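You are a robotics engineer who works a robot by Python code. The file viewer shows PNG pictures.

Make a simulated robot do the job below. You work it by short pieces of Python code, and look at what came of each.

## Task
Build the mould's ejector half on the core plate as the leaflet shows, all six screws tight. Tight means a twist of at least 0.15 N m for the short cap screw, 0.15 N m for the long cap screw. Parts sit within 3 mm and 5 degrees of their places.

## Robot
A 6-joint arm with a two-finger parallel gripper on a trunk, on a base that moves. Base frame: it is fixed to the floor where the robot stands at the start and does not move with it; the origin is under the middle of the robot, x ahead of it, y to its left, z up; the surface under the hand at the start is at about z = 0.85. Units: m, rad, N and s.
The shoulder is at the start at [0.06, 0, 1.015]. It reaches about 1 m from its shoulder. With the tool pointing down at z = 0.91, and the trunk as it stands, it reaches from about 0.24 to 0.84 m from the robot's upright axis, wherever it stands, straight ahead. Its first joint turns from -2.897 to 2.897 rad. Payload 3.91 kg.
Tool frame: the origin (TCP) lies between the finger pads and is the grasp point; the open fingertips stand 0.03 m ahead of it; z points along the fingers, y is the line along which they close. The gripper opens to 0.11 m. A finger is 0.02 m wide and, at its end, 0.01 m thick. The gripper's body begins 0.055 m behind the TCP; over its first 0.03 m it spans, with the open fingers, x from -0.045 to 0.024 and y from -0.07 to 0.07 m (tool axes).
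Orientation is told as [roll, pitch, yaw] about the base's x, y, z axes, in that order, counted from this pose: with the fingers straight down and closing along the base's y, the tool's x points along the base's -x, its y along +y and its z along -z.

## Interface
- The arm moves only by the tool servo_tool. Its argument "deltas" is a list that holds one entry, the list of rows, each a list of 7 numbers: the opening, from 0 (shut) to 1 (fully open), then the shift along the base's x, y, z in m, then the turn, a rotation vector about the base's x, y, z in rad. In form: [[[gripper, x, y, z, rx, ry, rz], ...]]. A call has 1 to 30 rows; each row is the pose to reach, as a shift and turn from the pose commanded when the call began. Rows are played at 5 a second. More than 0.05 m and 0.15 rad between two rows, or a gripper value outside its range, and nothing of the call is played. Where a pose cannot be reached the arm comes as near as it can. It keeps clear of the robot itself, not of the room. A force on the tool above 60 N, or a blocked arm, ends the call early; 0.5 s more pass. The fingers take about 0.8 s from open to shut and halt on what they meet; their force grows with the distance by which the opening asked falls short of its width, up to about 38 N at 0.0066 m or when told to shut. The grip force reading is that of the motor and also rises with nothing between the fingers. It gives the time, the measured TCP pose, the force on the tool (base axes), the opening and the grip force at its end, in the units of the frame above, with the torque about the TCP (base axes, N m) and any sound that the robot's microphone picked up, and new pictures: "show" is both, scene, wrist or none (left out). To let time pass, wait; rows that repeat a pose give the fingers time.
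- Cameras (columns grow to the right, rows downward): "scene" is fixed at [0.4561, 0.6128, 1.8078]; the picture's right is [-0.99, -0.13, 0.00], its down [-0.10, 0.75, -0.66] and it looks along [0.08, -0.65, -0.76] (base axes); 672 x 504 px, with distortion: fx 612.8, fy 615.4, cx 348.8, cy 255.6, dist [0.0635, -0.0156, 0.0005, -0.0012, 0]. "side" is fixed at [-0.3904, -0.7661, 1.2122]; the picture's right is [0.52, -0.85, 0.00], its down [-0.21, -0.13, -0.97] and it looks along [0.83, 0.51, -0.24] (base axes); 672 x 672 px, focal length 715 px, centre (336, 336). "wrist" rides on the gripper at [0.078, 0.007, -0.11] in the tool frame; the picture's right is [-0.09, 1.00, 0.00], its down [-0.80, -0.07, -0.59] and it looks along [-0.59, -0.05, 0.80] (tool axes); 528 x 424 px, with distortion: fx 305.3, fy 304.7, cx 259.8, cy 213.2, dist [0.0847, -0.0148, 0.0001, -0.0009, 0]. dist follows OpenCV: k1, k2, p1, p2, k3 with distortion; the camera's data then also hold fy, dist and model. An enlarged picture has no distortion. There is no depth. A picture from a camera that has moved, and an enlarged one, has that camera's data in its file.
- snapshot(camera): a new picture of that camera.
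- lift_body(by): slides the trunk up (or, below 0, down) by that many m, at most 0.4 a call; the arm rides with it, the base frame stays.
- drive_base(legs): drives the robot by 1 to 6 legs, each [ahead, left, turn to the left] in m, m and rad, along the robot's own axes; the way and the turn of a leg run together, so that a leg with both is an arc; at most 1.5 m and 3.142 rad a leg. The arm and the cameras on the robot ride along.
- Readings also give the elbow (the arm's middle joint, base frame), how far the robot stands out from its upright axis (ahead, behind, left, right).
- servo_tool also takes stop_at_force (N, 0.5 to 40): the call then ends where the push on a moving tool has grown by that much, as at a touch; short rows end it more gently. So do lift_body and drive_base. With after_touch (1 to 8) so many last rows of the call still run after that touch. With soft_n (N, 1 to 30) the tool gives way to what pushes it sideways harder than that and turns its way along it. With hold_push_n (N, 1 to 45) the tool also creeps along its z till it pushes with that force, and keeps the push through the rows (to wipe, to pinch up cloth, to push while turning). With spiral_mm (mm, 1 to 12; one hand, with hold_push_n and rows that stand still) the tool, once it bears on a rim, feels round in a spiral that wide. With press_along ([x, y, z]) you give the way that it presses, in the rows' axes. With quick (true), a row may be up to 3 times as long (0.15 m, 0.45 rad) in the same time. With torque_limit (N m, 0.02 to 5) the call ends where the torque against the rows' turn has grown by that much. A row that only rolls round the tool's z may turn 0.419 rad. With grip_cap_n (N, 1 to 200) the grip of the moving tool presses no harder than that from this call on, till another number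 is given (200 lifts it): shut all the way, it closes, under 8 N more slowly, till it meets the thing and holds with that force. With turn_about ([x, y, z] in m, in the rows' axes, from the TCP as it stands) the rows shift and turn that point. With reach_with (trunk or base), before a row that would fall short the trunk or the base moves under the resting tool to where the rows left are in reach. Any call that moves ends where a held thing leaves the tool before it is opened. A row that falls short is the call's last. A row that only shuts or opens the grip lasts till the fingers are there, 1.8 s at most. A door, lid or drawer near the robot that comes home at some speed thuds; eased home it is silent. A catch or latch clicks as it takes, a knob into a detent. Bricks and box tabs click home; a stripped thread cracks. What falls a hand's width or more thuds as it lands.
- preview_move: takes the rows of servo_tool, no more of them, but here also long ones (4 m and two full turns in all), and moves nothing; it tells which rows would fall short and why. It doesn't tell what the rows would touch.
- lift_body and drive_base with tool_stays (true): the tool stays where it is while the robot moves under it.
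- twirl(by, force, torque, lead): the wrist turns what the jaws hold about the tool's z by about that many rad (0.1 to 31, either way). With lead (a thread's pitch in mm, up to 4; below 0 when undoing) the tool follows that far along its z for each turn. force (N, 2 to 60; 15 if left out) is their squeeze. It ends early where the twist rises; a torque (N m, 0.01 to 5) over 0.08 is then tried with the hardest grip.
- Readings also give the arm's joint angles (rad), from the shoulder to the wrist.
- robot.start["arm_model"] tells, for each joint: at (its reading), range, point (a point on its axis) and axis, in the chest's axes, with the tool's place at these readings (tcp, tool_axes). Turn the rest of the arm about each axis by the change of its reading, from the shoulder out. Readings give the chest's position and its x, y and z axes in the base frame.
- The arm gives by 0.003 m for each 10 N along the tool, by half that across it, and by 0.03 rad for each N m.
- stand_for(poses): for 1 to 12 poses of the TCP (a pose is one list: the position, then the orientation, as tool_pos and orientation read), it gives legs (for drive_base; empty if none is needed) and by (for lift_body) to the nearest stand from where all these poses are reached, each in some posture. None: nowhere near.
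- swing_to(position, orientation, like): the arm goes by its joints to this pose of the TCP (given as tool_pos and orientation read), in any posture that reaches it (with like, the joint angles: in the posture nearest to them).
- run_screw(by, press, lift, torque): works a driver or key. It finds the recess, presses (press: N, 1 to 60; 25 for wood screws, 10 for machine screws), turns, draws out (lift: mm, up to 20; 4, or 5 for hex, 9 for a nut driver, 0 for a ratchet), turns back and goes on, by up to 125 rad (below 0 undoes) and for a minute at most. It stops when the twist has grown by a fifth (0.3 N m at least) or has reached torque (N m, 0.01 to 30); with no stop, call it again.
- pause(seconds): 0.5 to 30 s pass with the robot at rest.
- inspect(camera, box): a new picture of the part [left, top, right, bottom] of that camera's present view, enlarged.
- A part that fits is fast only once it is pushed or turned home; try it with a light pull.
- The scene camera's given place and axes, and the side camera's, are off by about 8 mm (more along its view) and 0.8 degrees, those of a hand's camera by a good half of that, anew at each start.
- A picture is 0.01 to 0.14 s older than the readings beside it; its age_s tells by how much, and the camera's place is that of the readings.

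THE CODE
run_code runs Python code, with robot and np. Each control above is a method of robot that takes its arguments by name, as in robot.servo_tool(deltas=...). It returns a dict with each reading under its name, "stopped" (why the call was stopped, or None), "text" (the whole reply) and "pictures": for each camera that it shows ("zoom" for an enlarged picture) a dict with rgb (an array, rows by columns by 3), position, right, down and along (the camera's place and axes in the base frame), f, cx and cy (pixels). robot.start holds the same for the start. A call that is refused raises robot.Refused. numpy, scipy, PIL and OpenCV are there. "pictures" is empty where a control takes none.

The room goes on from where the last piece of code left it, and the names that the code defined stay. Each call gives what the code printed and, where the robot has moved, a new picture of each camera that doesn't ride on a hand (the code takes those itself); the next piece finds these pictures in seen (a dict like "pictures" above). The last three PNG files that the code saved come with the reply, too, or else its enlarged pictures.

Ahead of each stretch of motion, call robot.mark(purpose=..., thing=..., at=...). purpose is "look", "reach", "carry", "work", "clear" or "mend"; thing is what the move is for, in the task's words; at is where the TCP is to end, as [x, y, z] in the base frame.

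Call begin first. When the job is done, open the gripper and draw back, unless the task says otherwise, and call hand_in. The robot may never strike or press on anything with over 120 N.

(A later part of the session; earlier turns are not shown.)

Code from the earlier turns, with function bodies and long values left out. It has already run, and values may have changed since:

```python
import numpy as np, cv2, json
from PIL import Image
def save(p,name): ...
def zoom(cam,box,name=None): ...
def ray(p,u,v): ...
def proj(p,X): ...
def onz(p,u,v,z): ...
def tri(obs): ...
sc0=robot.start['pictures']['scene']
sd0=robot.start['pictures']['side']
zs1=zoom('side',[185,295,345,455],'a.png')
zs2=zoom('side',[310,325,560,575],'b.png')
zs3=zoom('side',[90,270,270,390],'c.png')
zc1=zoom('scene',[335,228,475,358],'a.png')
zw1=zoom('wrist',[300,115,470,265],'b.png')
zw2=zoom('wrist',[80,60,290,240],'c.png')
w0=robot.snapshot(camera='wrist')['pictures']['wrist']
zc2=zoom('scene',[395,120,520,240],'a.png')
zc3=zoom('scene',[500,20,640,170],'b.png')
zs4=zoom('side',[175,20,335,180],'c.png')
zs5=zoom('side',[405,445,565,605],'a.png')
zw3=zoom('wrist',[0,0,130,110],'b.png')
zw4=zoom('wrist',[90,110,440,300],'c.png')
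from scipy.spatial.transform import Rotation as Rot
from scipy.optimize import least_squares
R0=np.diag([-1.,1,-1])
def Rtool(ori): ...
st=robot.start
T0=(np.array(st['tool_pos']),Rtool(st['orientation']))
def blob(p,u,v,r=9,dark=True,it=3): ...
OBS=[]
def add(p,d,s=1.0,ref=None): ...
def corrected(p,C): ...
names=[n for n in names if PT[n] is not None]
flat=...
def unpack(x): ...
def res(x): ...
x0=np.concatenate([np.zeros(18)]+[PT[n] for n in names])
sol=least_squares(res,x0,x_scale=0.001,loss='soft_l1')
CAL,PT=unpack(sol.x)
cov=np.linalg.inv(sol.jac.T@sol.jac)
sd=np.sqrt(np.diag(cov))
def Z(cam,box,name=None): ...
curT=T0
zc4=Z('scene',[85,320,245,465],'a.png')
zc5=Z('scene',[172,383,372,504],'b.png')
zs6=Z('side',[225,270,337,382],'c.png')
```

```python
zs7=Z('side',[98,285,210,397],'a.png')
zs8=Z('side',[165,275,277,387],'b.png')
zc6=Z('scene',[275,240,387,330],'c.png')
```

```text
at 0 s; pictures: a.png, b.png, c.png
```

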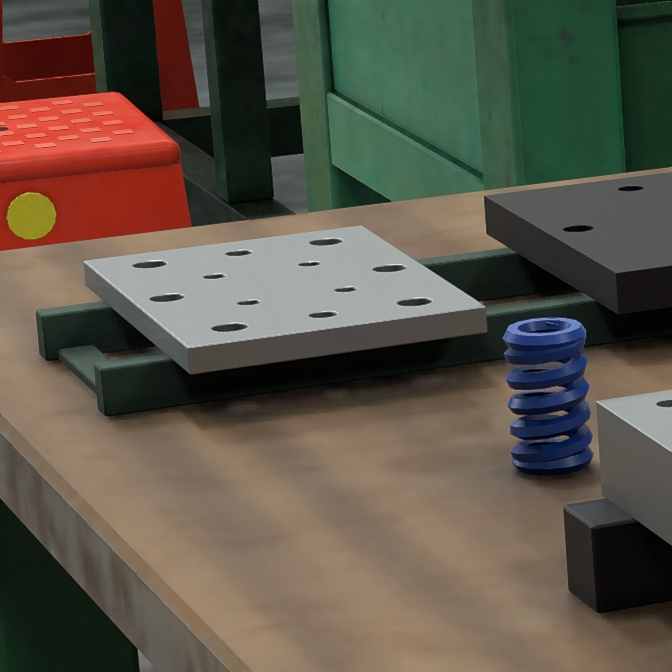

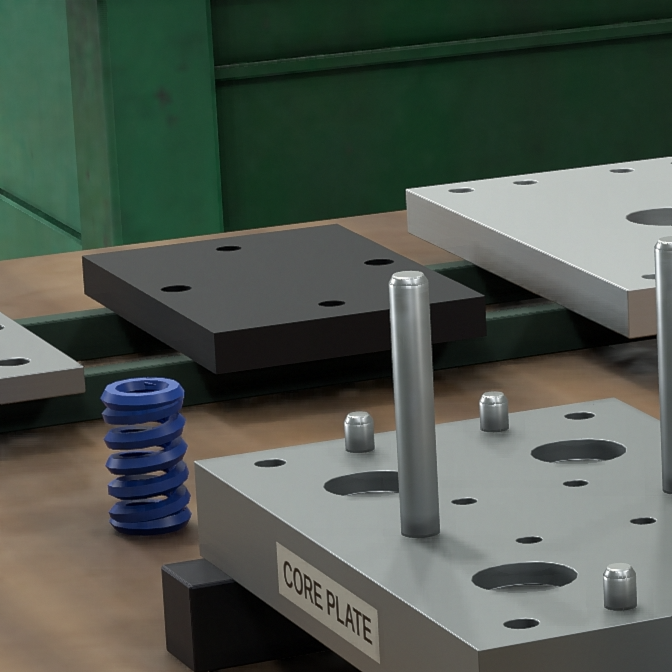

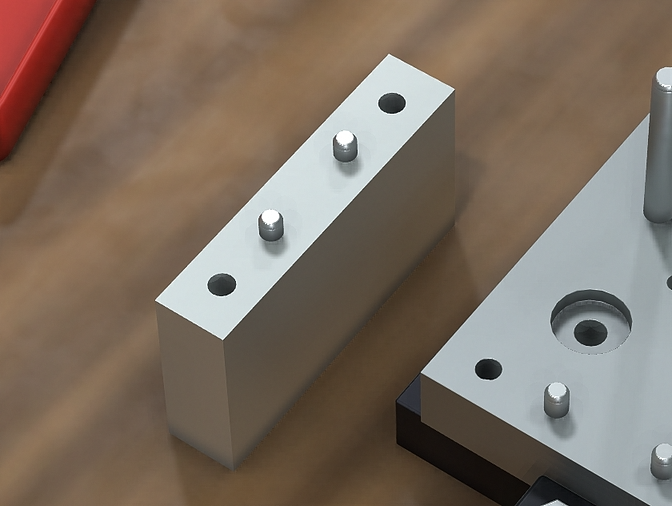

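```python
OBS=[o for o in OBS if not (o[1]=='eFR' and o[0] is zc1)]
add(zc1,dict(eFR=(389,216.5)),0.7)
# top plate T, black plate K, holed plate H, near spacer b
add(zc4,dict(tBR=(388,26),tFR=(573,153),tFL=(270,473),tBL=(77,318),t1=(392.5,61),t2=(430,87),t3=(489,127.5),t4=(528,154),t5=(124,315),t6=(162.5,346),t7=(222.5,394.5),t8=(263,426.5),tC=(331.5,232.5),tFLb=(276,487),tFRb=(577,169)),1)
add(zs6,dict(tBR=(593,276),tFR=(268,321),tFL=(46,218),tBL=(347,182),t1=(533,273.5),t2=(467,282.5),t3=(364,297),t5=(323,193),t6=(261,200.5),t7=(165,212.5),t8=(101,220),tC=(310.5,246),tFRb=(269,369),tFLb=(48,261)),1)
add(zc5,dict(kBR=(225,78),kFR=(378,184),kFL=(180,418),kBL=(23,297),kR=(274.5,158),kL=(127,325.5),kB=(144.5,196),kF=(263,284),kFLb=(184,432),kFRb=(379,198)),1)
add(zs8,dict(kBR=(485,296),kFR=(215,333),kFL=(82,256),kBL=(336,224),kR=(332,303.5),kL=(229,248.5),kB=(379,262),kF=(176,288.5),kFRb=(216,374),kFLb=(84,294)),1)
add(zc5,dict(mBR=(451,241),mFR=(620,359),mBL=(257,485),mpBR=(458,292),mpFR=(564.5,367.5),mpBL=(315,474.5),msR=(510.5,329.5),mgB=(376.5,371.5),mgF=(509,470),meBR=(442.5,361),meFR=(499.5,402.5),meBL=(383,438.5),meFL=(440.5,482)),1)
add(zs7,dict(mBR=(486,306),mFR=(189,347),mBL=(361,226),mpBR=(414.5,302),mpFR=(229,327),mpBL=(325.5,241.5),msR=(323,314.5),mgB=(389,268.5),mgF=(167,297.5),meBR=(345,289.5),meFR=(249,302),meBL=(309,263.5),meFL=(214,276)),1)
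add(zc6,dict(bBR=(388,54),bFR=(455,90),bFL=(223,340),bBL=(155,300),bR=(392,103),bL=(221.5,284.5),bdR=(345,138),bdL=(271,217),dBL=(556.5,390)),1)
add(zs6,dict(bBR=(637,389),bFR=(553,401),bFL=(348,312),bR=(565,381.5),bL=(414,318),bdR=(520,337),bdL=(454,310),dBL=(133,425),dBR=(408,572),dFR=(260,597),sBL=(218,481),sBR=(382,569.5),sFR=(164.5,606)),1)
add(zs8,dict(dFL=(359,415),sp1=(143,386)),1)
add(zc1,dict(dBR=(395,88),dFR=(465.5,124),dFL=(274,360),sBL=(224,270),sBR=(339.5,134),sFR=(447,190)),1)
add(zc5,dict(sp1=(611.5,68)),1)
add(zs1,dict(sp2=(201,497),sp3=(649,97)),1)
flat+=[['tBR','tFR','tFL','tBL','t1','t2','t3','t5','t6','t7','t8','tC'],['kBR','kFR','kFL','kBL','kR','kL','kB','kF'],['mBR','mFR','mBL','mpBR','mpFR','mpBL','msR','mgB','mgF','meBR','meFR','meBL','meFL'],['aH1','bBR','bFR','bFL','bR','bL']]
def bundle():
    global names,PT,CAL,sol
    nm=sorted({o[1] for o in OBS})
    for n in nm:
        ob=[(corrected(o[0],CAL),o[2],o[3]) for o in OBS if o[1]==n]
        PT[n]=tri(ob)[0] if len(ob)>1 else None
    names=[n for n in nm if PT[n] is not None]
    x0=np.concatenate([CAL[k] for k in('scene','side','wrist')]+[PT[n] for n in names])
    sol=least_squares(res,x0,x_scale=0.001,loss='soft_l1',max_nfev=15)
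    CAL,PT=unpack(sol.x); print(sol.cost,len(sol.fun),CAL)
bundle()
C0=np.mean([PT[n] for n in('hBR','hFR','hBL','hFL')],0)
v=(PT['hBL']+PT['hFL']-PT['hBR']-PT['hFR']); TH=np.arctan2(v[1],v[0])-np.pi/2
print(C0,np.degrees(TH))
def Rz(a): return Rot.from_rotvec([0,0,a]).as_matrix()
def loc(X): return Rz(TH).T@(np.array(X)-C0)*1000
for n in names: print(n,PT[n],np.round(loc(PT[n]),1),max(np.abs(proj(corrected(o[0],CAL),PT[n])-o[2:4]).max() for o in OBS if o[1]==n).round(1))
```

```text
33.23389776699496 548 {'scene': array([ 0.002 , -0.005 , -0.0129,  0.004 , -0.0028,  0.0057]), 'side': array([-0.0092, -0.0068,  0.0019,  0.0071,  0.0116,  0.0055]), 'wrist': array([ 0.0022,  0.0049, -0.0011,  0.0047, -0.0076,  0.0032])}
[ 0.4507 -0.0932  0.9005] -27.882431733707456
E1 [ 0.3617 -0.3044  0.9481] [  20.1 -228.3   47.6] 1.3
E2 [ 0.3402 -0.3443  0.9481] [  19.7 -273.6   47.6] 0.6
E3 [ 0.3191 -0.3846  0.9481] [  19.9 -319.1   47.6] 1.5
E4 [ 0.298  -0.4246  0.9482] [  20.  -364.4   47.6] 1.0
L1 [ 0.4504 -0.3519  0.9573] [ 120.8 -228.8   56.8] 0.5
L2 [ 0.4294 -0.3919  0.9573] [ 120.8 -273.9   56.8] 0.4
L3 [ 0.408  -0.432   0.9574] [ 120.7 -319.4   56.8] 0.9
L4 [ 0.3868 -0.472   0.9573] [ 120.6 -364.7   56.8] 0.8
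P1 [ 0.406  -0.328   0.9363] [  70.3 -228.4   35.8] 0.9
P2 [ 0.3847 -0.3682  0.9363] [  70.2 -274.    35.8] 1.3
P3 [ 0.3635 -0.4081  0.9363] [  70.2 -319.1   35.8] 1.0
P4 [ 0.3426 -0.4479  0.9364] [  70.3 -364.1   35.9] 1.4
S1 [ 0.2769 -0.4644  0.9003] [  19.9 -409.4   -0.2] 1.3
S2 [ 0.2557 -0.5042  0.9001] [  19.9 -454.5   -0.4] 0.8
aB4 [ 0.2308 -0.5916  0.8483] [  38.7 -543.4  -52.2] 0.6
aC1 [ 0.2191 -0.6161  0.9206] [  39.8 -570.5   20.1] 0.9
aC2 [ 0.1059 -0.5591  0.9206] [ -86.9 -573.1   20. ] 0.6
aC3 [ 0.1175 -0.5355  0.9207] [ -87.7 -546.8   20.2] 1.2
aC4 [ 0.2314 -0.5923  0.9207] [  39.6 -543.7   20.1] 1.5
aH1 [ 0.2098 -0.5965  0.9206] [  22.5 -557.5   20.1] 0.4
aH2 [ 0.1273 -0.5548  0.9206] [ -70.  -559.2   20.1] 1.0
b1 [ 0.1825 -0.2489  1.3144] [-164.3 -263.1  413.9] 0.5
b2 [ 0.1825 -0.2698  1.3144] [-154.5 -281.5  413.9] 0.4
b3 [ 0.1825 -0.3209  1.3145] [-130.6 -326.7  413.9] 0.3
b4 [ 0.1825 -0.3416  1.3144] [-120.9 -345.   413.9] 0.8
bBR [ 0.579  -0.1503  0.9205] [140.1   9.5  20. ] 1.3
bFL [ 0.6136 -0.0256  0.9207] [112.4 136.   20.1] 0.8
bFR [ 0.5549 -0.1379  0.9206] [113.    9.2  20. ] 0.7
bL [ 0.6178 -0.047   0.9206] [126.  119.   20.1] 0.1
bR [ 0.5747 -0.1291  0.9206] [126.4  26.3  20.1] 0.2
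bdL [ 0.6054 -0.0702  0.9283] [126.   92.7  27.7] 0.1
bdR [ 0.5868 -0.1059  0.9282] [126.3  52.4  27.7] 0.0
cBL [ 0.5524 -0.0357  0.9005] [63.1 98.4 -0. ] 0.6
cBR [ 0.4606 -0.2093  0.9005] [ 63.1 -98.    0. ] 0.5
cFL [0.4409 0.0235 0.9005] [-63.2  98.6  -0. ] 0.6
cFR [ 0.3489 -0.1506  0.9005] [-63.1 -98.3  -0. ] 1.3
dBL [ 0.5083 -0.0275  0.9102] [20.1 85.   9.7] 0.1
dBR [ 0.429  -0.1776  0.91  ] [ 20.3 -84.8   9.5] 1.1
dFL [ 0.473  -0.0085  0.9101] [-19.9  85.3   9.6] 0.4
dFR [ 0.3937 -0.1586  0.9101] [-19.8 -84.4   9.5] 0.7
eBL [ 0.4748 -0.0821  0.9005] [16.1 21.1  0. ] 0.3
eBR [ 0.455  -0.1194  0.9006] [ 16.1 -21.1   0.1] 0.3
eFL [ 0.4464 -0.067   0.9005] [-16.1  21.1  -0. ] 0.3
eFR [ 0.4265 -0.1041  0.9005] [-16.3 -21.   -0.1] 0.2
gB [ 0.4834 -0.1107  0.9686] [37.1 -0.2 68.1] 0.3
gF [ 0.4181 -0.0755  0.9687] [-37.1   0.4  68.2] 0.3
hBL [ 0.5313 -0.0397  0.9005] [46.3 85.   0. ] 0.8
hBR [ 0.4519 -0.19    0.9005] [ 46.3 -85.1   0. ] 0.3
hFL [0.4496 0.0036 0.9005] [-46.3  85.    0. ] 0.3
hFR [ 0.37   -0.1467  0.9005] [-46.3 -85.   -0. ] 0.3
hexR [ 0.3971 -0.1947  0.8913] [   0.1 -114.7   -9.2] 0.4
kB [0.7295 0.2031 0.8783] [107.8 392.3 -22.2] 0.1
kBL [0.7709 0.2585 0.8783] [118.6 460.6 -22.2] 0.4
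kBR [0.7072 0.1375 0.8783] [118.8 323.9 -22.2] 0.1
kF [0.6637 0.238  0.8783] [ 33.4 392.4 -22.2] 0.2
kFL [0.6853 0.3027 0.8783] [ 22.3 459.6 -22.2] 0.5
kFLb [0.6857 0.3036 0.8643] [ 22.1 460.6 -36.3] 0.1
kFR [0.6217 0.1823 0.8783] [ 22.3 323.4 -22.2] 0.8
kFRb [0.622  0.183  0.8642] [ 22.2 324.3 -36.3] 0.2
kL [0.7203 0.265  0.8783] [ 70.7 442.7 -22.2] 0.1
kR [0.6731 0.1761 0.8783] [ 70.6 342.  -22.2] 0.0
keyb [ 0.3344 -0.5387  0.8842] [ 105.5 -448.2  -16.3] 0.5
mBL [0.6462 0.3244 0.8732] [-22.5 460.5 -27.3] 0.5
mBR [0.5828 0.2037 0.8732] [-22.1 324.2 -27.3] 0.4
mFR [0.4977 0.2487 0.8732] [-118.3  324.1  -27.3] 0.8
meBL [0.596  0.2978 0.8733] [-54.4 413.6 -27.3] 0.2
meBR [0.5762 0.2605 0.8732] [-54.5 371.3 -27.3] 0.3
meFL [0.5676 0.3128 0.8733] [-86.5 413.6 -27.3] 0.1
meFR [0.548  0.2754 0.8733] [-86.4 371.3 -27.3] 0.2
mgB [0.6047 0.2691 0.8732] [-33.3 392.2 -27.3] 0.2
mgF [0.5391 0.3039 0.8733] [-107.6  392.3  -27.3] 0.2
mpBL [0.6222 0.3169 0.8733] [-40.2 442.7 -27.3] 0.2
mpBR [0.575  0.2278 0.8733] [-40.2 341.9 -27.3] 0.1
mpFR [0.5215 0.2562 0.8733] [-100.8  341.9  -27.2] 0.3
msR [0.5484 0.242  0.8732] [-70.4 342.  -27.3] 0.1
rk1 [ 0.3512 -0.5812  0.8842] [ 140.2 -477.9  -16.3] 0.3
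rk2 [ 0.2275 -0.5153  0.8842] [   0.1 -477.5  -16.4] 0.8
rk3 [ 0.3545 -0.2757  0.8842] [   0.3 -206.3  -16.4] 1.9
rk4 [ 0.4782 -0.3408  0.8842] [ 140.1 -206.   -16.4] 0.2
sBL [ 0.5007 -0.0627  0.9005] [29.9 50.4 -0.1] 0.4
sBR [ 0.4534 -0.152   0.9006] [ 29.9 -50.7   0. ] 0.1
sFR [ 0.4001 -0.1237  0.9008] [-30.5 -50.6   0.2] 0.3
sp1 [0.5181 0.1154 0.8925] [-37.9 215.9  -8. ] 0.8
t1 [0.8311 0.0531 0.8812] [267.8 307.2 -19.4] 0.2
t2 [0.8079 0.0655 0.8812] [241.5 307.3 -19.4] 0.2
t3 [0.7723 0.0843 0.8811] [201.2 307.3 -19.4] 0.1
t5 [0.9108 0.2035 0.8812] [267.9 477.4 -19.4] 0.3
t6 [0.8874 0.2159 0.8812] [241.5 477.4 -19.4] 0.3
t7 [0.852  0.2347 0.8812] [201.4 477.5 -19.4] 0.1
t8 [0.8288 0.2468 0.8812] [175.2 477.3 -19.3] 0.3
tBL [0.9318 0.2076 0.8812] [284.6 490.9 -19.4] 0.2
tBR [0.8396 0.0332 0.8811] [284.6 293.6 -19.4] 0.8
tC [0.83   0.15   0.8812] [221.6 392.3 -19.4] 0.1
tFL [0.8191 0.2661 0.8812] [157.6 489.9 -19.3] 1.8
tFLb [0.8201 0.2665 0.865 ] [158.3 490.7 -35.5] 0.3
tFR [0.728  0.0925 0.8811] [158.2 293.8 -19.5] 0.7
tFRb [0.7281 0.0925 0.8642] [158.4 293.9 -36.3] 1.2
at 0 s; pictures: none, as the robot has not moved
```

```python
S={'r':robot.start}; LOG=[]
def upd(r,tag='',quiet=False):
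    global curT
    S['r']=r; curT=(np.array(r['tool_pos']),Rtool(r['orientation'])); LOG.append((tag,{k:v for k,v in r.items() if k not in('pictures',)}))
    if not quiet: print(tag,'t',r['clock'],'pos',r['tool_pos'],'ori',r['orientation'],'F',r['contact_force'],'M',r['moment'],'gap',r['finger_gap'],'gf',r['finger_force'],'q7',r['joint angles'][-1],'STOP' if r['stopped'] else '',r['stopped'] or '', r.get('sound','') or '')
    return r
def pos(): return np.array(S['r']['tool_pos'])
def yaw(): return S['r']['orientation'][2]
G={'g':1.0}
def plan(wps,yaw1=None,gap=None,v=0.04,acc=0.014,rad=0.04,yspan=(0,1),gspan=(0,1),tilt=None,vend=None):
    """rows along a rounded path through wps; yaw and opening change on the way"""
    p0=pos(); P=[p0]+[np.array(w,float) for w in wps]
    pts=[P[0]]
    for i in range(1,len(P)-1):
        a,b,c=P[i-1],P[i],P[i+1]; la,lc=np.linalg.norm(b-a),np.linalg.norm(c-b)
        rr=rad[i-1] if hasattr(rad,'__len__') else rad
        ra=min(rr,la*(0.5 if i>1 else 0.9)); rc=min(rr,lc*(0.5 if i<len(P)-2 else 0.9))
        s=b+(a-b)/la*ra; e=b+(c-b)/lc*rc
        for t in np.linspace(0,1,12): pts.append((1-t)**2*s+2*t*(1-t)*b+t*t*e)
    pts.append(P[-1]); pts=np.array(pts)
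    L=np.r_[0,np.cumsum(np.linalg.norm(np.diff(pts,axis=0),axis=1))]; tot=max(L[-1],1e-9)
    y0=yaw(); y1=y0 if yaw1 is None else yaw1
    Rc=Rtool(S['r']['orientation']); Rt=np.eye(3) if tilt is None else Rot.from_rotvec(tilt).as_matrix()
    g0=G['g']; g1=g0 if gap is None else gap/0.11
    def sm(x,sp):
        x=np.clip((x-sp[0])/(sp[1]-sp[0]),0,1); return 0.5*x+0.5*(x*x*(3-2*x))
    E=Rot.from_matrix((Rz(y0)@R0)@Rc.T).as_rotvec()
    for n in range(1,200):
        k=np.arange(1,n+1); w=np.minimum(np.minimum(k,n+1-k)*acc,v); 
        if w.sum()<tot-1e-9: continue
        s=np.cumsum(w)/w.sum(); rows=[]
        for si in s:
            p=np.array([np.interp(si*tot,L,pts[:,j]) for j in range(3)])
            a=sm(si,yspan)
            Rw=Rot.from_rotvec((np.zeros(3) if tilt is None else np.array(tilt))*si).as_matrix()@Rz((y1-y0)*a)@Rot.from_rotvec(E*si).as_matrix()
            rows.append([g0+(g1-g0)*sm(si,gspan),*(p-p0),*Rot.from_matrix(Rw).as_rotvec()])
        rows=np.array(rows); Rr=Rot.from_rotvec(np.vstack([np.zeros(3),rows[:,4:]]))
        if (Rr[1:]*Rr[:-1].inv()).magnitude().max()<0.145: break
    assert len(rows)<=30,len(rows)
    rows[:,0]=np.clip(rows[:,0],0,1)
    return rows
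def play(rows,tag='',**kw):
    rows=np.array(rows,float)
    r=robot.servo_tool(deltas=[rows.tolist()],**kw); G['g']=rows[-1,0]
    return upd(r,tag)
def go(wps,yaw1=None,gap=None,tag='go',kw={},**k): return play(plan(wps,yaw1,gap,**k),tag,**kw)
def W(name=None):
    p=robot.snapshot(camera='wrist')['pictures']['wrist']; p['cam']='wrist'; p['T']=curT
    if name: save(p,name)
    return p
def mark(purpose,thing,at): robot.mark(purpose=purpose,thing=thing,at=[round(float(a),4) for a in at])
A=(PT['aH1']+PT['aH2'])/2; d=PT['aH1']-PT['aH2']; yA=np.arctan2(d[1],d[0]); print(A,yA)
tgt=[A[0],A[1],1.01]
rows=plan([[A[0],A[1]+0.03,1.10],tgt],yA,0.06,rad=0.08)
print(robot.preview_move(deltas=[rows.tolist()])['text'])
mark('reach','first spacer block',[A[0],A[1],A[2]-0.01])
r=play(rows,'toA'); print(r['text'])
w1=W('a.png'); print(curT[1].T@(w1['position']-curT[0]), [curT[1].T@w1[k] for k in('right','down','along')])
```

```text
[ 0.1686 -0.5756  0.9206] -0.46796966595679457
every row is in reach
toA t 2.9 pos [0.1674, -0.5756, 1.0092] ori [0.001, 0.003, -0.468] F [-0.4, 0.1, -0.7] M [-0.01, 0.02, 0.0] gap 0.06 gf 0.0 q7 -0.806   
clock: 2.9
tool_pos: [0.1674, -0.5756, 1.0092]
orientation: [0.001, 0.003, -0.468]
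contact_force: [-0.4, 0.1, -0.7]
moment: [-0.01, 0.02, 0.0]
finger_gap: 0.06
finger_force: 0.0
joint angles: [1.274, 0.733, 0.0, 1.134, -0.002, 1.276, -0.806]
elbow: [0.1319, -0.2389, 1.3672]
joints allow a turn about the tool's z of: [3.665, -2.094]
trunk travel left (down, up): [-0.43, 0.11]
robot x, y, heading: [-0.0006, -0.0002, -0.002]
stands out: [0.28, 0.28, 0.28, 0.637]
chest position: [0.0007, -0.0031, 1.0157]
chest axes: [[1.0, 0.0, 0.0], [0.0, 1.0, 0.002], [0.0, -0.002, 1.0]]
[ 0.0776  0.0055 -0.1107] [array([-0.0872,  0.9962, -0.0006]), array([-0.8011, -0.0705, -0.5944]), array([-0.5921, -0.0513,  0.8042])]
at 3 s; pictures: scene, side, a.png
```

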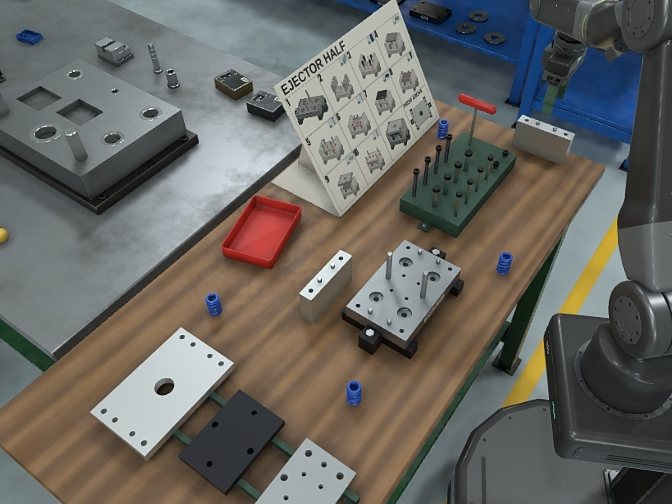

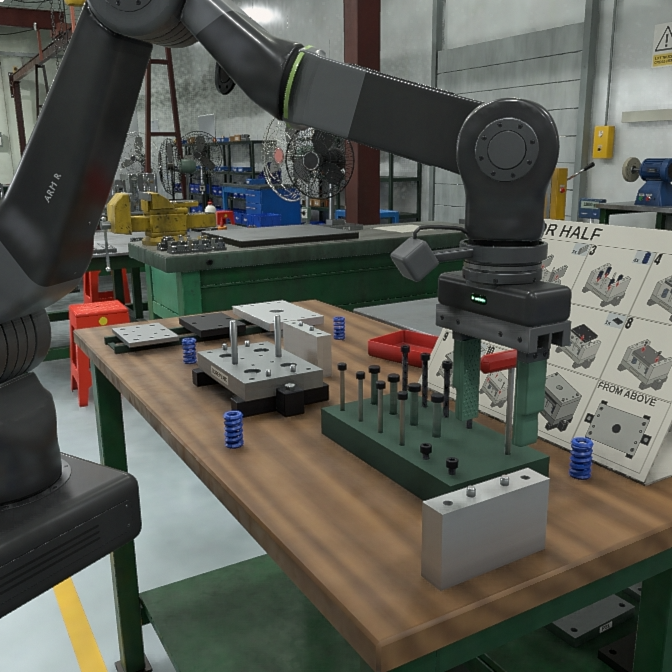

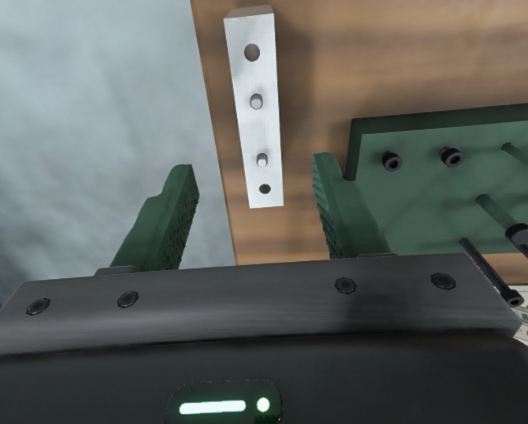

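```python
zw5=Z('wrist',[130,0,400,217],'a.png')
zs9=Z('side',[425,290,585,450],'b.png')
zw6=Z('wrist',[330,100,528,320],'c.png')
q=corrected(zw5,CAL)
for n in('aH1','aH2','aC1','aC2','aC3','aC4','rk2','S1','S2'): print(n,proj(q,PT[n]),proj(corrected(zw6,CAL),PT[n]))
```

```text
aH1 [259.394 363.446] [ 31.6082 172.6602]
aH2 [233.183 102.96 ] [  5.7993 -83.8296]
aC1 [230.4253 401.1156] [  3.0839 209.7519]
aC2 [179.1306  41.2258] [ -47.4239 -144.6166]
aC3 [271.3396  30.3891] [  43.3705 -155.2871]
aC4 [296.0526 397.0711] [ 67.7044 205.7694]
rk2 [449.7355 258.2751] [219.0295  69.1028]
S1 [624.4957 309.3937] [391.1087 119.4371]
S2 [510.9272 316.0198] [279.2825 125.9616]
at 3 s; pictures: a.png, b.png, c.png
```

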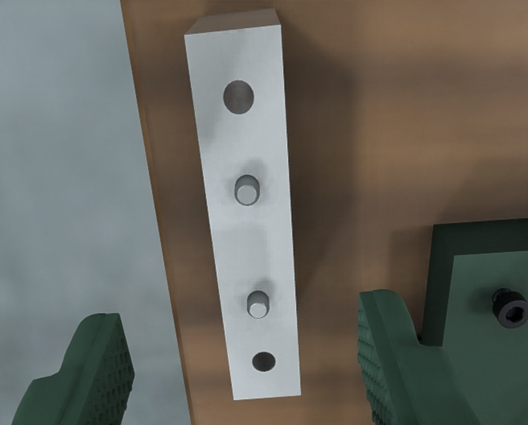

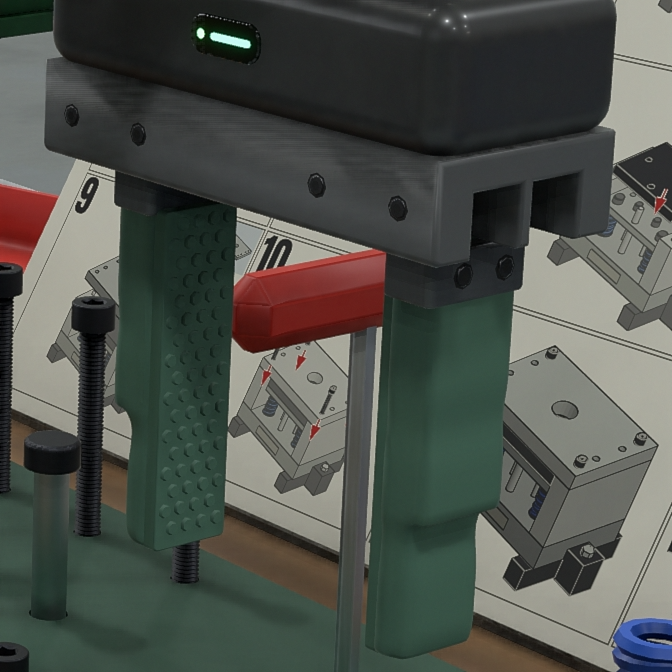

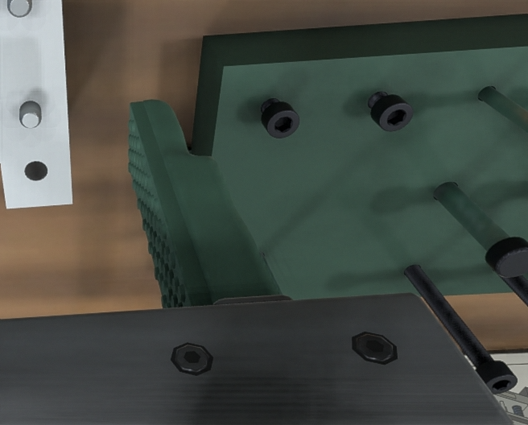

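```python
from scipy.sparse import lil_matrix
M0=np.array([0.078,0.0066,-0.1104])
RM=np.stack([np.array([-0.0876,0.9962,-0.0008]),np.array([-0.8015,-0.071,-0.5938]),np.array([-0.5916,-0.0513,0.8046])],1)
u_,s_,vt_=np.linalg.svd(RM); RM=u_@vt_
def camR(p): 
    u_,s_,vt_=np.linalg.svd(np.stack([p['right'],p['down'],p['along']],1)); return u_@vt_
POSES=[]
def newpose(w):
    Rt=camR(w)@RM.T; POSES.append(dict(T=w['T'],C=(np.array(w['position'])-Rt@M0,Rt),d=np.zeros(6))); return len(POSES)-1
k0=newpose(w0); k1=newpose(w1)
for p in (w0,zw1,zw2,zw3,zw4,zs4): p['k']=k0
for p in (w1,zw5,zw6,zs9): p['k']=k1
add(zw5,dict(aH1=(263.7,361.5),aH2=(238.6,97)),0.5)
add(zw5,dict(aC1=(233.5,400.5),aC2=(184.5,35),aC3=(281,25),aC4=(301,395.5)),1)
add(zw6,dict(rk2=(224,66.5),S1=(395,116),S2=(283,123),P4=(513,257),L4=(501,380),b1=(374.5,347.5),b2=(191.5,358.5)),1.2)
add(zs9,dict(b1=(71.5,115),b2=(138.5,133.5),b3=(316.5,185),b4=(397.5,208)),1.2)
TOOLPT={'b1':np.array([0.0239,0.0464,-0.0657]),'b2':np.array([0.0239,0.0255,-0.0657]),'b3':np.array([0.0239,-0.0255,-0.0657]),'b4':np.array([0.0239,-0.0464,-0.0657])}
for n in TOOLPT: PT[n]=TOOLPT[n]
CB={'scene':(np.array(sc0['position']),camR(sc0)),'side':(np.array(sd0['position']),camR(sd0))}
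def rv(v): return cv2.Rodrigues(np.asarray(v,float))[0]
def truepose(k,d=None):
    Pk=POSES[k]; d=Pk['d'] if d is None else d
    return Pk['C'][0]+d[:3], rv(d[3:])@Pk['C'][1]
def campose(cam,k,c,d=None):
    if cam=='wrist':
        t,Rt=truepose(k,d); return t+Rt@(M0+c[:3]), Rt@rv(c[3:])@RM
    return CB[cam][0]+c[:3], rv(c[3:])@CB[cam][1]
def cor(p):
    q=dict(p); o,R=campose(p['cam'],p.get('k'),CAL[p['cam']]); q['position']=o; q['right'],q['down'],q['along']=R.T; return q
SIGC=0.0004; SIGT=0.0007; EXTRA=[]
def bundle(verbose=True):
    global sol,names,SD
    cnt={}
    for o in OBS: cnt[o[1]]=cnt.get(o[1],0)+1
    names=sorted(n for n in cnt if cnt[n]>1)
    for n in names:
        if PT.get(n) is None: PT[n]=tri([(cor(o[0]),o[2],o[3]) for o in OBS if o[1]==n])[0]
    ci={k:6*i for i,k in enumerate(('scene','side','wrist'))}; pi={k:18+6*k for k in range(len(POSES))}; b=18+6*len(POSES)
    ni={n:b+3*i for i,n in enumerate(names)}
    x=np.concatenate([CAL[k] for k in ci]+[P['d'] for P in POSES]+[PT[n] for n in names])
    terms=[]; I=lambda s,n:list(range(s,s+n))
    for p,n,u,v,s in OBS:
        if n not in ni: continue
        k=p.get('k'); need=p['cam']=='wrist' or n in TOOLPT
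        def f(z,p=p,n=n,u=u,v=v,s=s,k=k,need=need):
            d=z[9:] if need else None; X=z[6:9]
            if n in TOOLPT: t,Rt=truepose(k,d); X=t+Rt@X
            o,R=campose(p['cam'],k,z[:6],d); q={kk:p[kk] for kk in('f','cx','cy','fy','dist') if kk in p}; q['position']=o; q['right'],q['down'],q['along']=R.T
            return (proj(q,X)-[u,v])/s
        terms.append((I(ci[p['cam']],6)+I(ni[n],3)+(I(pi[k],6) if need else []),f,True))
    for k,fa in(('scene',1),('side',1),('wrist',.55)): terms.append((I(ci[k],6),lambda z,fa=fa:np.r_[z[:3]/(0.006*fa),z[3:]/(0.009*fa)],False))
    for k,P in enumerate(POSES):
        def f(z,k=k,P=P):
            t,Rt=truepose(k,z)
            return np.r_[z[:3]/SIGC,z[3:]/0.0008,(t-P['T'][0])/SIGT,Rot.from_matrix(Rt@P['T'][1].T).as_rotvec()/0.0015]
        terms.append((I(pi[k],6),f,False))
    for g in flat:
        g=[n for n in g if n in ni]
        if len(g)>1: terms.append(([ni[n]+2 for n in g],lambda z:(z-z.mean())/0.00015,False))
    def fb(z):
        B=z.reshape(4,3); return np.r_[(B[0,1]+B[3,1])/0.0002,(B[1,1]+B[2,1])/0.0002,(B[:,0].mean()-0.024)/0.001,(B[1:,2]-B[0,2])/0.0001,(B[1:,0]-B[0,0])/0.0001]
    terms.append((sum([I(ni['b%d'%i],3) for i in(1,2,3,4)],[]),fb,False))
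    for ns,f in EXTRA: terms.append((sum([I(ni[n],3) for n in ns],[]),f,False))
    for it in range(4):
        H=np.zeros((len(x),len(x))); g=np.zeros(len(x)); cost=0
        for idx,f,rob in terms:
            z=x[idx]; r=np.atleast_1d(f(z)); J=np.stack([(f(z+1e-6*e)-r)/1e-6 for e in np.eye(len(z))],1)
            w=1/np.sqrt(1+(r@r)/4) if rob else 1
            H[np.ix_(idx,idx)]+=w*J.T@J; g[idx]+=w*J.T@r; cost+=w*r@r
        dx=-np.linalg.solve(H,g); x=x+dx
        if np.abs(dx).max()<2e-5: break
    for k in ci: CAL[k]=x[ci[k]:ci[k]+6]
    for k,P in enumerate(POSES): P['d']=x[pi[k]:pi[k]+6]
    for n in names: PT[n]=x[ni[n]:ni[n]+3]
    sd=np.sqrt(np.diag(np.linalg.inv(H))); SD={n:sd[ni[n]:ni[n]+3] for n in names}
    if verbose:
        print('cost',cost,'wrist',CAL['wrist'],'sd',sd[12:18])
        for k,P in list(enumerate(POSES))[-6:]: print(k,'vs cam',P['d'][:3]*1000,'vs read',(truepose(k)[0]-P['T'][0])*1000,P['d'][3:])
        for p,n,u,v,s in OBS:
            if n in ni:
                X=PT[n]
                if n in TOOLPT: t,Rt=truepose(p['k']); X=t+Rt@X
                e=proj(cor(p),X)-[u,v]
                if np.abs(e).max()>2.5*s: print('  outlier',n,p['cam'],p.get('k'),e)
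bundle()
for n in('aH1','aH2','aB4','hFR','hBL','b1'): print(n,PT[n],SD[n])
print(truepose(k1))
```

```text
cost 103.94372792177053 wrist [ 0.0019  0.0045 -0.0027  0.0021 -0.0077  0.0053] sd [0.0008 0.0002 0.0026 0.0011 0.0015 0.0018]
0 vs cam [ 0.0424  0.3224 -0.2219] vs read [-0.8159 -0.0782  0.5076] [-0.0006 -0.0002  0.    ]
1 vs cam [ 0.1906  0.1016 -0.0057] vs read [ 0.1469 -1.0644  0.3083] [ 0.0006 -0.0002 -0.0002]
  outlier P4 wrist 1 [2.2688 3.2737]
aH1 [ 0.2093 -0.5941  0.924 ] [0.001  0.0006 0.0027]
aH2 [ 0.127  -0.5523  0.924 ] [0.0009 0.0005 0.0027]
aB4 [ 0.23   -0.589   0.8522] [0.0011 0.0015 0.0033]
hFR [ 0.3698 -0.1468  0.9041] [0.0013 0.0008 0.0027]
hBL [ 0.5306 -0.0408  0.9041] [0.0017 0.0011 0.0027]
b1 [ 0.0232  0.0461 -0.0669] [0.0009 0.0002 0.0026]
(array([ 0.1675, -0.5767,  1.0095]), array([[-0.8926,  0.4509, -0.0016],
       [ 0.4509,  0.8926,  0.0023],
       [ 0.0024,  0.0014, -1.    ]]))
at 3 s; pictures: none, as the robot has not moved
```

```python
def boxlines(lo,hi):
    c=[[x,y,z] for x in(lo[0],hi[0]) for y in(lo[1],hi[1]) for z in(lo[2],hi[2])]
    return [(np.array(c[i]),np.array(c[j])) for i in range(8) for j in range(i+1,8) if bin(i^j).count('1')==1]
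def draw(p,lines,name=None,sc=1,col=(255,0,255),img=None,q=None):
    im=cv2.resize(np.asarray(p['rgb']).astype(np.uint8),None,fx=sc,fy=sc,interpolation=cv2.INTER_CUBIC) if img is None else img
    q=q or cor(p)
    for a,b in lines:
        uv=(proj(q,np.array([a,b]))+0.5)*sc-0.5
        if np.abs(uv).max()<1e4: cv2.line(im,tuple((uv[0]*16).astype(int).tolist()),tuple((uv[1]*16).astype(int).tolist()),col,1,cv2.LINE_AA,4)
    if name: Image.fromarray(im).save(name)
    return im
def fingerlines(k,gap):
    t,Rt=truepose(k); L=boxlines([-.01,gap/2,0],[.01,gap/2+.01,.03])+boxlines([-.01,-gap/2-.01,0],[.01,-gap/2,.03])+boxlines([-.045,-.07,-.085],[.024,.07,-.055])
    return [(t+Rt@a,t+Rt@b) for a,b in L]
draw(zs9,fingerlines(k1,0.06),'a.png',1.5); draw(zw5,fingerlines(k1,0.06),'b.png',2); _=draw(zs4,fingerlines(k0,0.11),'c.png',1.5)
```

```text
at 3 s; pictures: a.png, b.png, c.png
```

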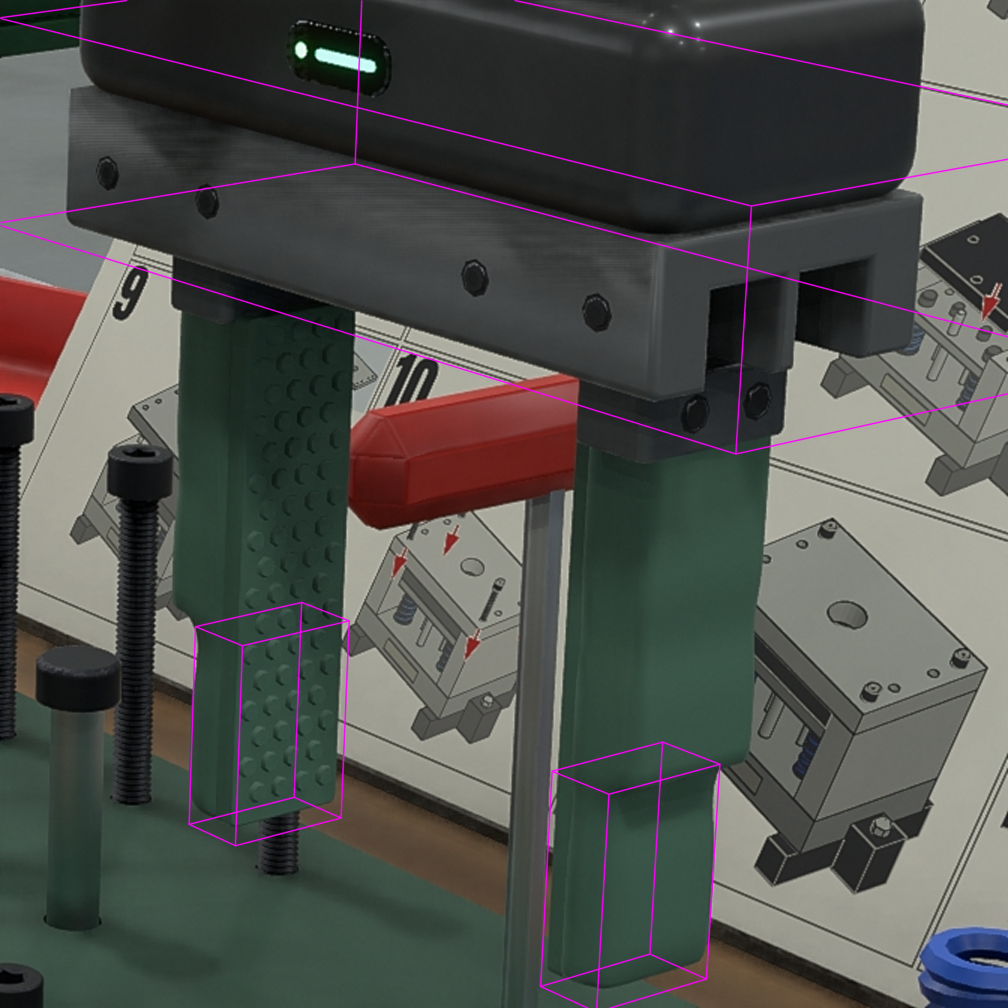

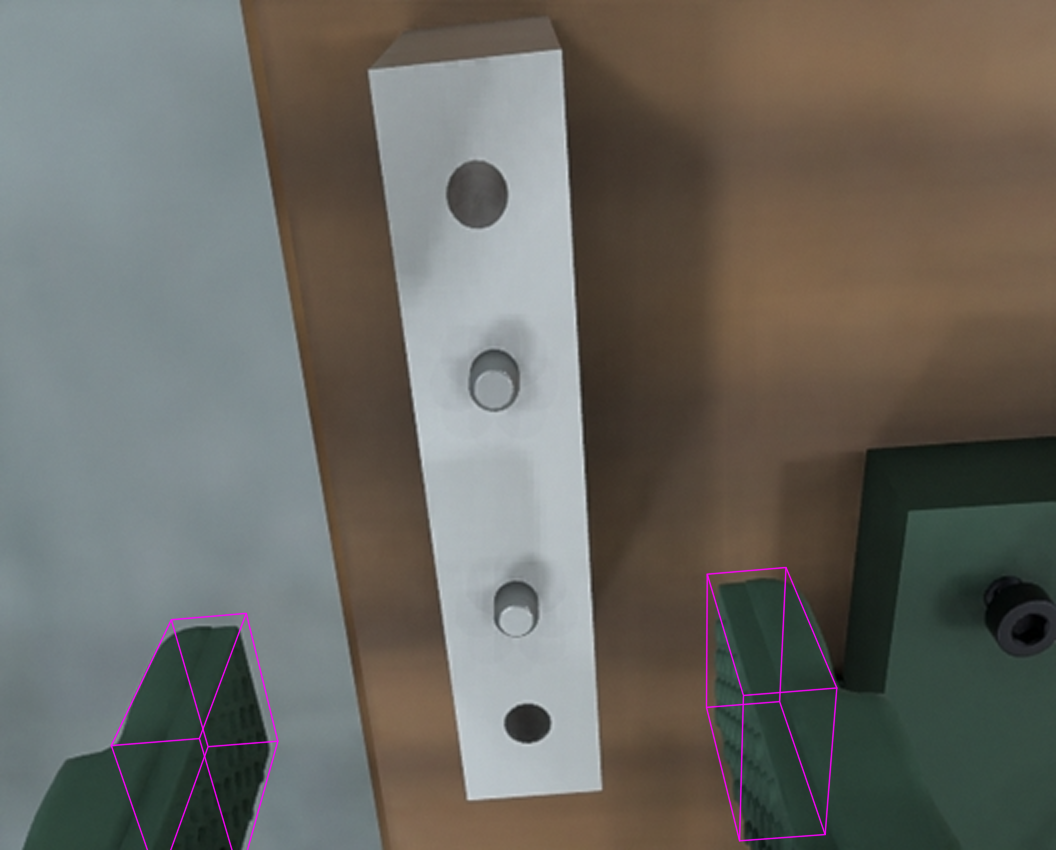

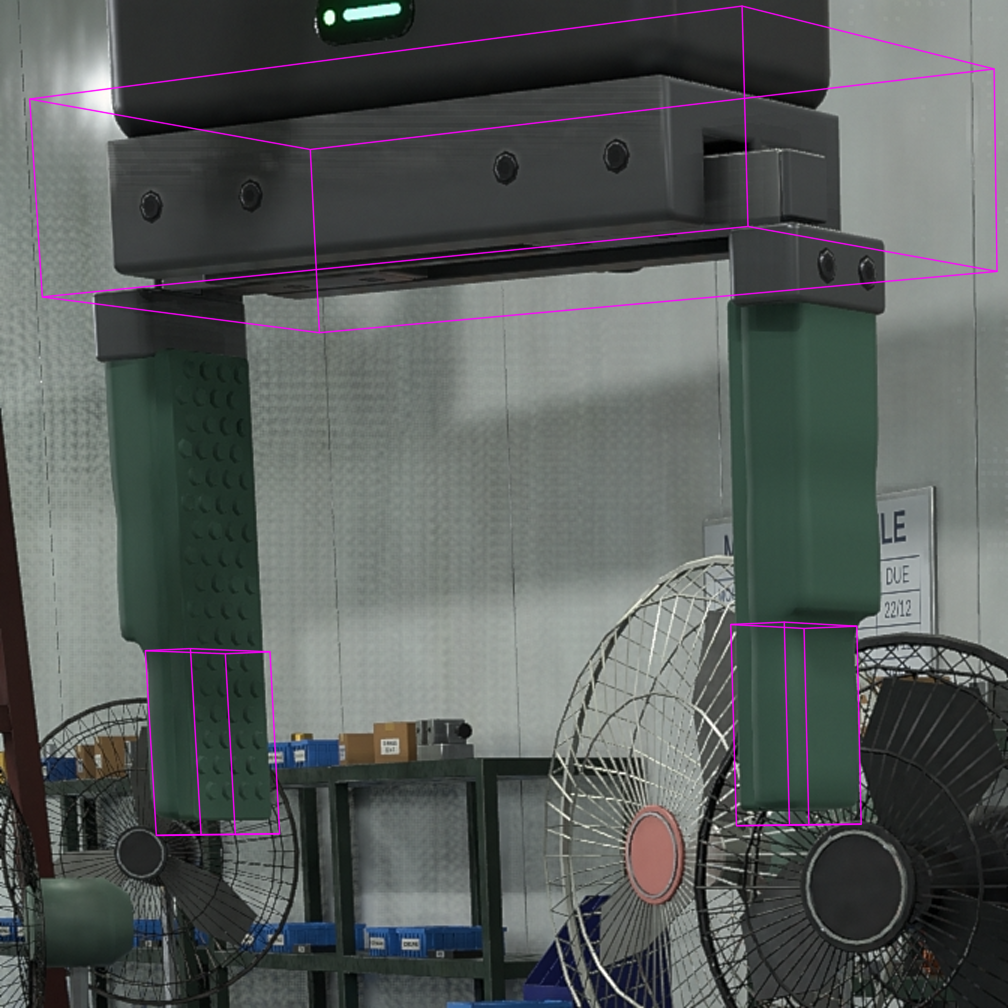

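```python
EXTRA.append((['b1'],lambda z:(z[2:]+0.0644)/0.0004))
bundle()
for n in('aH1','aH2','aB4','hFR','hBL','b1'): print(n,PT[n],SD[n])
A=(PT['aH1']+PT['aH2'])/2; d=PT['aH1']-PT['aH2']; yA=np.arctan2(d[1],d[0]); print(A,yA)
# track the commanded pose, so that reading noise does not enter the moves
S['cmd']=truepose(k1)[0]*0.6+0.4*np.array(tgt); S['Rc']=Rz(-0.468)@R0
def pos(): return S['cmd'].copy()
def yaw(): return Rot.from_matrix(S['Rc']@R0.T).as_euler('xyz')[2]
def meas(): return np.array(S['r']['tool_pos'])
def plan(wps,yaw1=None,gap=None,v=0.04,acc=0.014,rad=0.04,yspan=(0,1),gspan=(0,1),tilt=None,nmax=30):
    p0=pos(); P=[p0]+[np.array(w,float) for w in wps]; pts=[P[0]]
    for i in range(1,len(P)-1):
        a,b,c=P[i-1],P[i],P[i+1]; la,lc=np.linalg.norm(b-a),np.linalg.norm(c-b)
        rr=rad[i-1] if hasattr(rad,'__len__') else rad
        ra=min(rr,la*(0.5 if i>1 else 0.9)); rc=min(rr,lc*(0.5 if i<len(P)-2 else 0.9))
        s=b+(a-b)/la*ra; e=b+(c-b)/lc*rc
        for t in np.linspace(0,1,12): pts.append((1-t)**2*s+2*t*(1-t)*b+t*t*e)
    pts.append(P[-1]); pts=np.array(pts)
    L=np.r_[0,np.cumsum(np.linalg.norm(np.diff(pts,axis=0),axis=1))]; tot=max(L[-1],1e-9)
    y0=yaw(); y1=y0 if yaw1 is None else yaw1; Rc=S['Rc']
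    t0=Rot.from_matrix(Rc@(Rz(y0)@R0).T).as_rotvec(); t1=t0 if (tilt is None and yaw1 is None) else (np.zeros(3) if tilt is None else np.array(tilt))
    g0=G['g']; g1=g0 if gap is None else gap/0.11
    def sm(x,sp):
        x=np.clip((x-sp[0])/(sp[1]-sp[0]),0,1); return 0.5*x+0.5*(x*x*(3-2*x))
    for n in range(1,200):
        k=np.arange(1,n+1); w=np.minimum(np.minimum(k,n+1-k)*acc,v)
        if w.sum()<tot-1e-9: continue
        s=np.cumsum(w)/w.sum(); rows=[]
        for si in s:
            p=np.array([np.interp(si*tot,L,pts[:,j]) for j in range(3)]); a=sm(si,yspan)
            Rw=rv(t0+(t1-t0)*a)@Rz(y0+(y1-y0)*a)@R0@Rc.T
            rows.append([g0+(g1-g0)*sm(si,gspan),*(p-p0),*Rot.from_matrix(Rw).as_rotvec()])
        rows=np.array(rows); Rr=Rot.from_rotvec(np.vstack([np.zeros(3),rows[:,4:]]))
        if (Rr[1:]*Rr[:-1].inv()).magnitude().max()<0.145: break
    assert len(rows)<=nmax,len(rows)
    rows[:,0]=np.clip(rows[:,0],0,1)
    return rows
def resync():
    S['cmd']=meas(); S['Rc']=Rtool(S['r']['orientation'])
def play(rows,tag='',**kw):
    rows=np.array(rows,float)
    r=robot.servo_tool(deltas=[rows.tolist()],**kw); G['g']=rows[-1,0]
    S['cmd']=S['cmd']+rows[-1,1:4]; S['Rc']=rv(rows[-1,4:])@S['Rc']
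    upd(r,tag); print('    read-cmd mm',np.round((meas()-S['cmd'])*1000,1))
    if r['stopped'] or any(k in kw for k in('hold_push_n','soft_n')): print(r['text']); resync()
    return r
def grip(gap=0.0,tag='grip',**kw): return play([[gap/0.11,0,0,0,0,0,0]],tag,**kw)
go([[A[0],A[1],A[2]-0.010]],yA,0.044,v=0.03,acc=0.012,tag='down')
grip()
w2=W('a.png'); print(curT[1].T@(w2['position']-curT[0]), w2['position']-camR(w2)@RM.T@M0-pos())
```

```text
cost 104.87674300635949 wrist [ 0.0019  0.0045 -0.0003  0.002  -0.0077  0.0053] sd [0.0008 0.0002 0.0005 0.0011 0.0015 0.0018]
0 vs cam [ 0.0382  0.331  -0.2018] vs read [-0.8201 -0.0696  0.5277] [-0.0006 -0.0002  0.    ]
1 vs cam [ 0.1943  0.0931 -0.0107] vs read [ 0.1505 -1.0729  0.3033] [ 0.0006 -0.0002 -0.0002]
  outlier P4 wrist 1 [2.2226 3.2353]
aH1 [ 0.2093 -0.5941  0.9215] [0.001  0.0006 0.0007]
aH2 [ 0.127  -0.5523  0.9215] [0.0009 0.0005 0.0007]
aB4 [ 0.23   -0.589   0.8497] [0.0011 0.0015 0.0019]
hFR [ 0.3698 -0.1468  0.9016] [0.0013 0.0008 0.0007]
hBL [ 0.5307 -0.0407  0.9016] [0.0017 0.0011 0.0007]
b1 [ 0.0232  0.0461 -0.0645] [0.0009 0.0002 0.0004]
[ 0.1682 -0.5732  0.9215] -0.4705604544665846
down t 5.5 pos [0.1699, -0.5714, 0.9123] ori [0.0, 0.001, -0.468] F [-0.3, 0.8, 0.6] M [0.0, -0.02, -0.01] gap 0.0447 gf 0.0 q7 -0.799   
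    read-cmd mm [1.7 1.8 0.8]
grip t 6.5 pos [0.1694, -0.5704, 0.9128] ori [0.0, 0.001, -0.468] F [0.8, -3.3, 1.1] M [-0.03, 0.04, -0.05] gap 0.0265 gf 37.9 q7 -0.798   
    read-cmd mm [1.2 2.8 1.3]
[ 0.0778  0.0057 -0.1106] [0.0007 0.0019 0.0014]
at 6 s; pictures: scene, side, a.png
```

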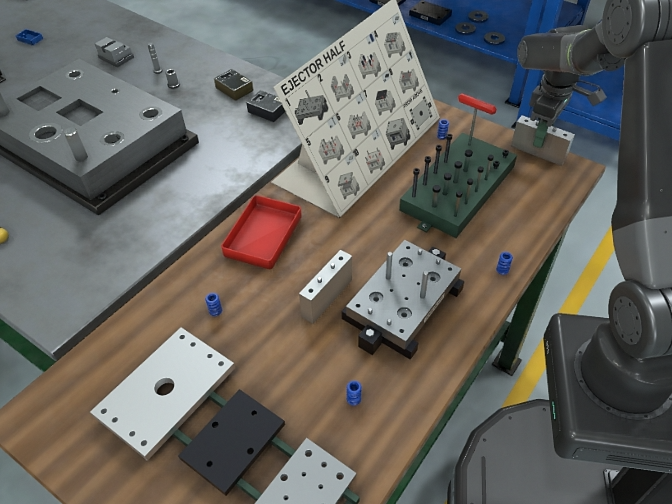

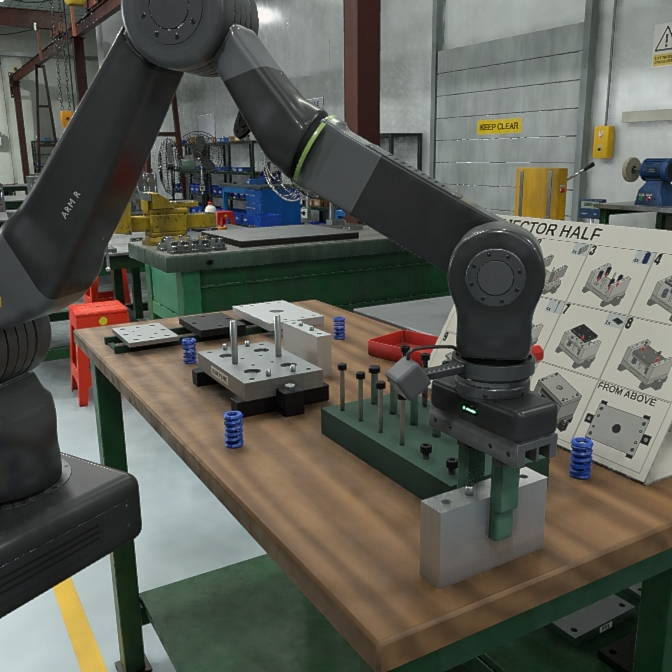

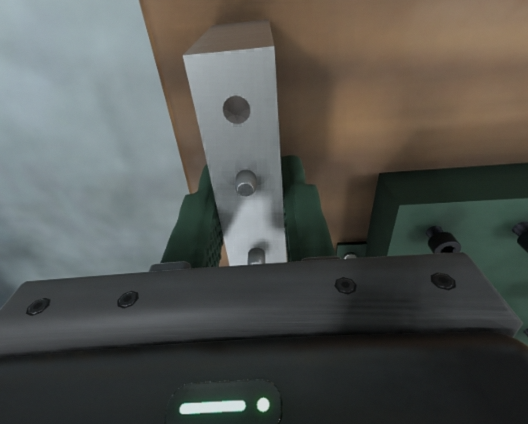

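```python
k2=newpose(w2); w2['k']=k2
zw7=Z('wrist',[150,0,420,217]); zw7['k']=k2; save(zw7,'b.png')
zw8=Z('wrist',[330,130,528,290]); zw8['k']=k2; save(zw8,'c.png')
def frame():
    global C0,TH
    C0=np.mean([PT[n] for n in('hBR','hFR','hBL','hFL')],0)
    v=(PT['hBL']+PT['hFL']-PT['hBR']-PT['hFR']); TH=np.arctan2(v[1],v[0])-np.pi/2
def wl(x,y,z): return C0+Rz(TH)@np.array([x,y,z])/1000
frame(); print(C0,TH)
mark('carry','first spacer block',wl(0,-85,62))
p=pos()
go([[p[0],p[1],1.06],wl(-30,-330,165),wl(0,-85,150),wl(0,-85,62+22)],TH,rad=[0.06,0.08,0.05],tag='carry')
w3=W('a.png'); k3=newpose(w3); w3['k']=k3; print(curT[1].T@(w3['position']-curT[0]), POSES[-1]['C'][0]-pos())
```

```text
[ 0.4503 -0.0937  0.9016] -0.48930368854214645
carry t 11.0 pos [0.4116, -0.1654, 0.9834] ori [-0.004, 0.005, -0.485] F [1.0, 0.1, -6.4] M [0.0, -0.02, -0.01] gap 0.0265 gf 38.1 q7 0.216   
    read-cmd mm [ 1.3  3.4 -2.2]
[ 0.0786  0.0063 -0.1101] [ 0.0008  0.0033 -0.0024]
at 11 s; pictures: scene, side, b.png, c.png, a.png
```

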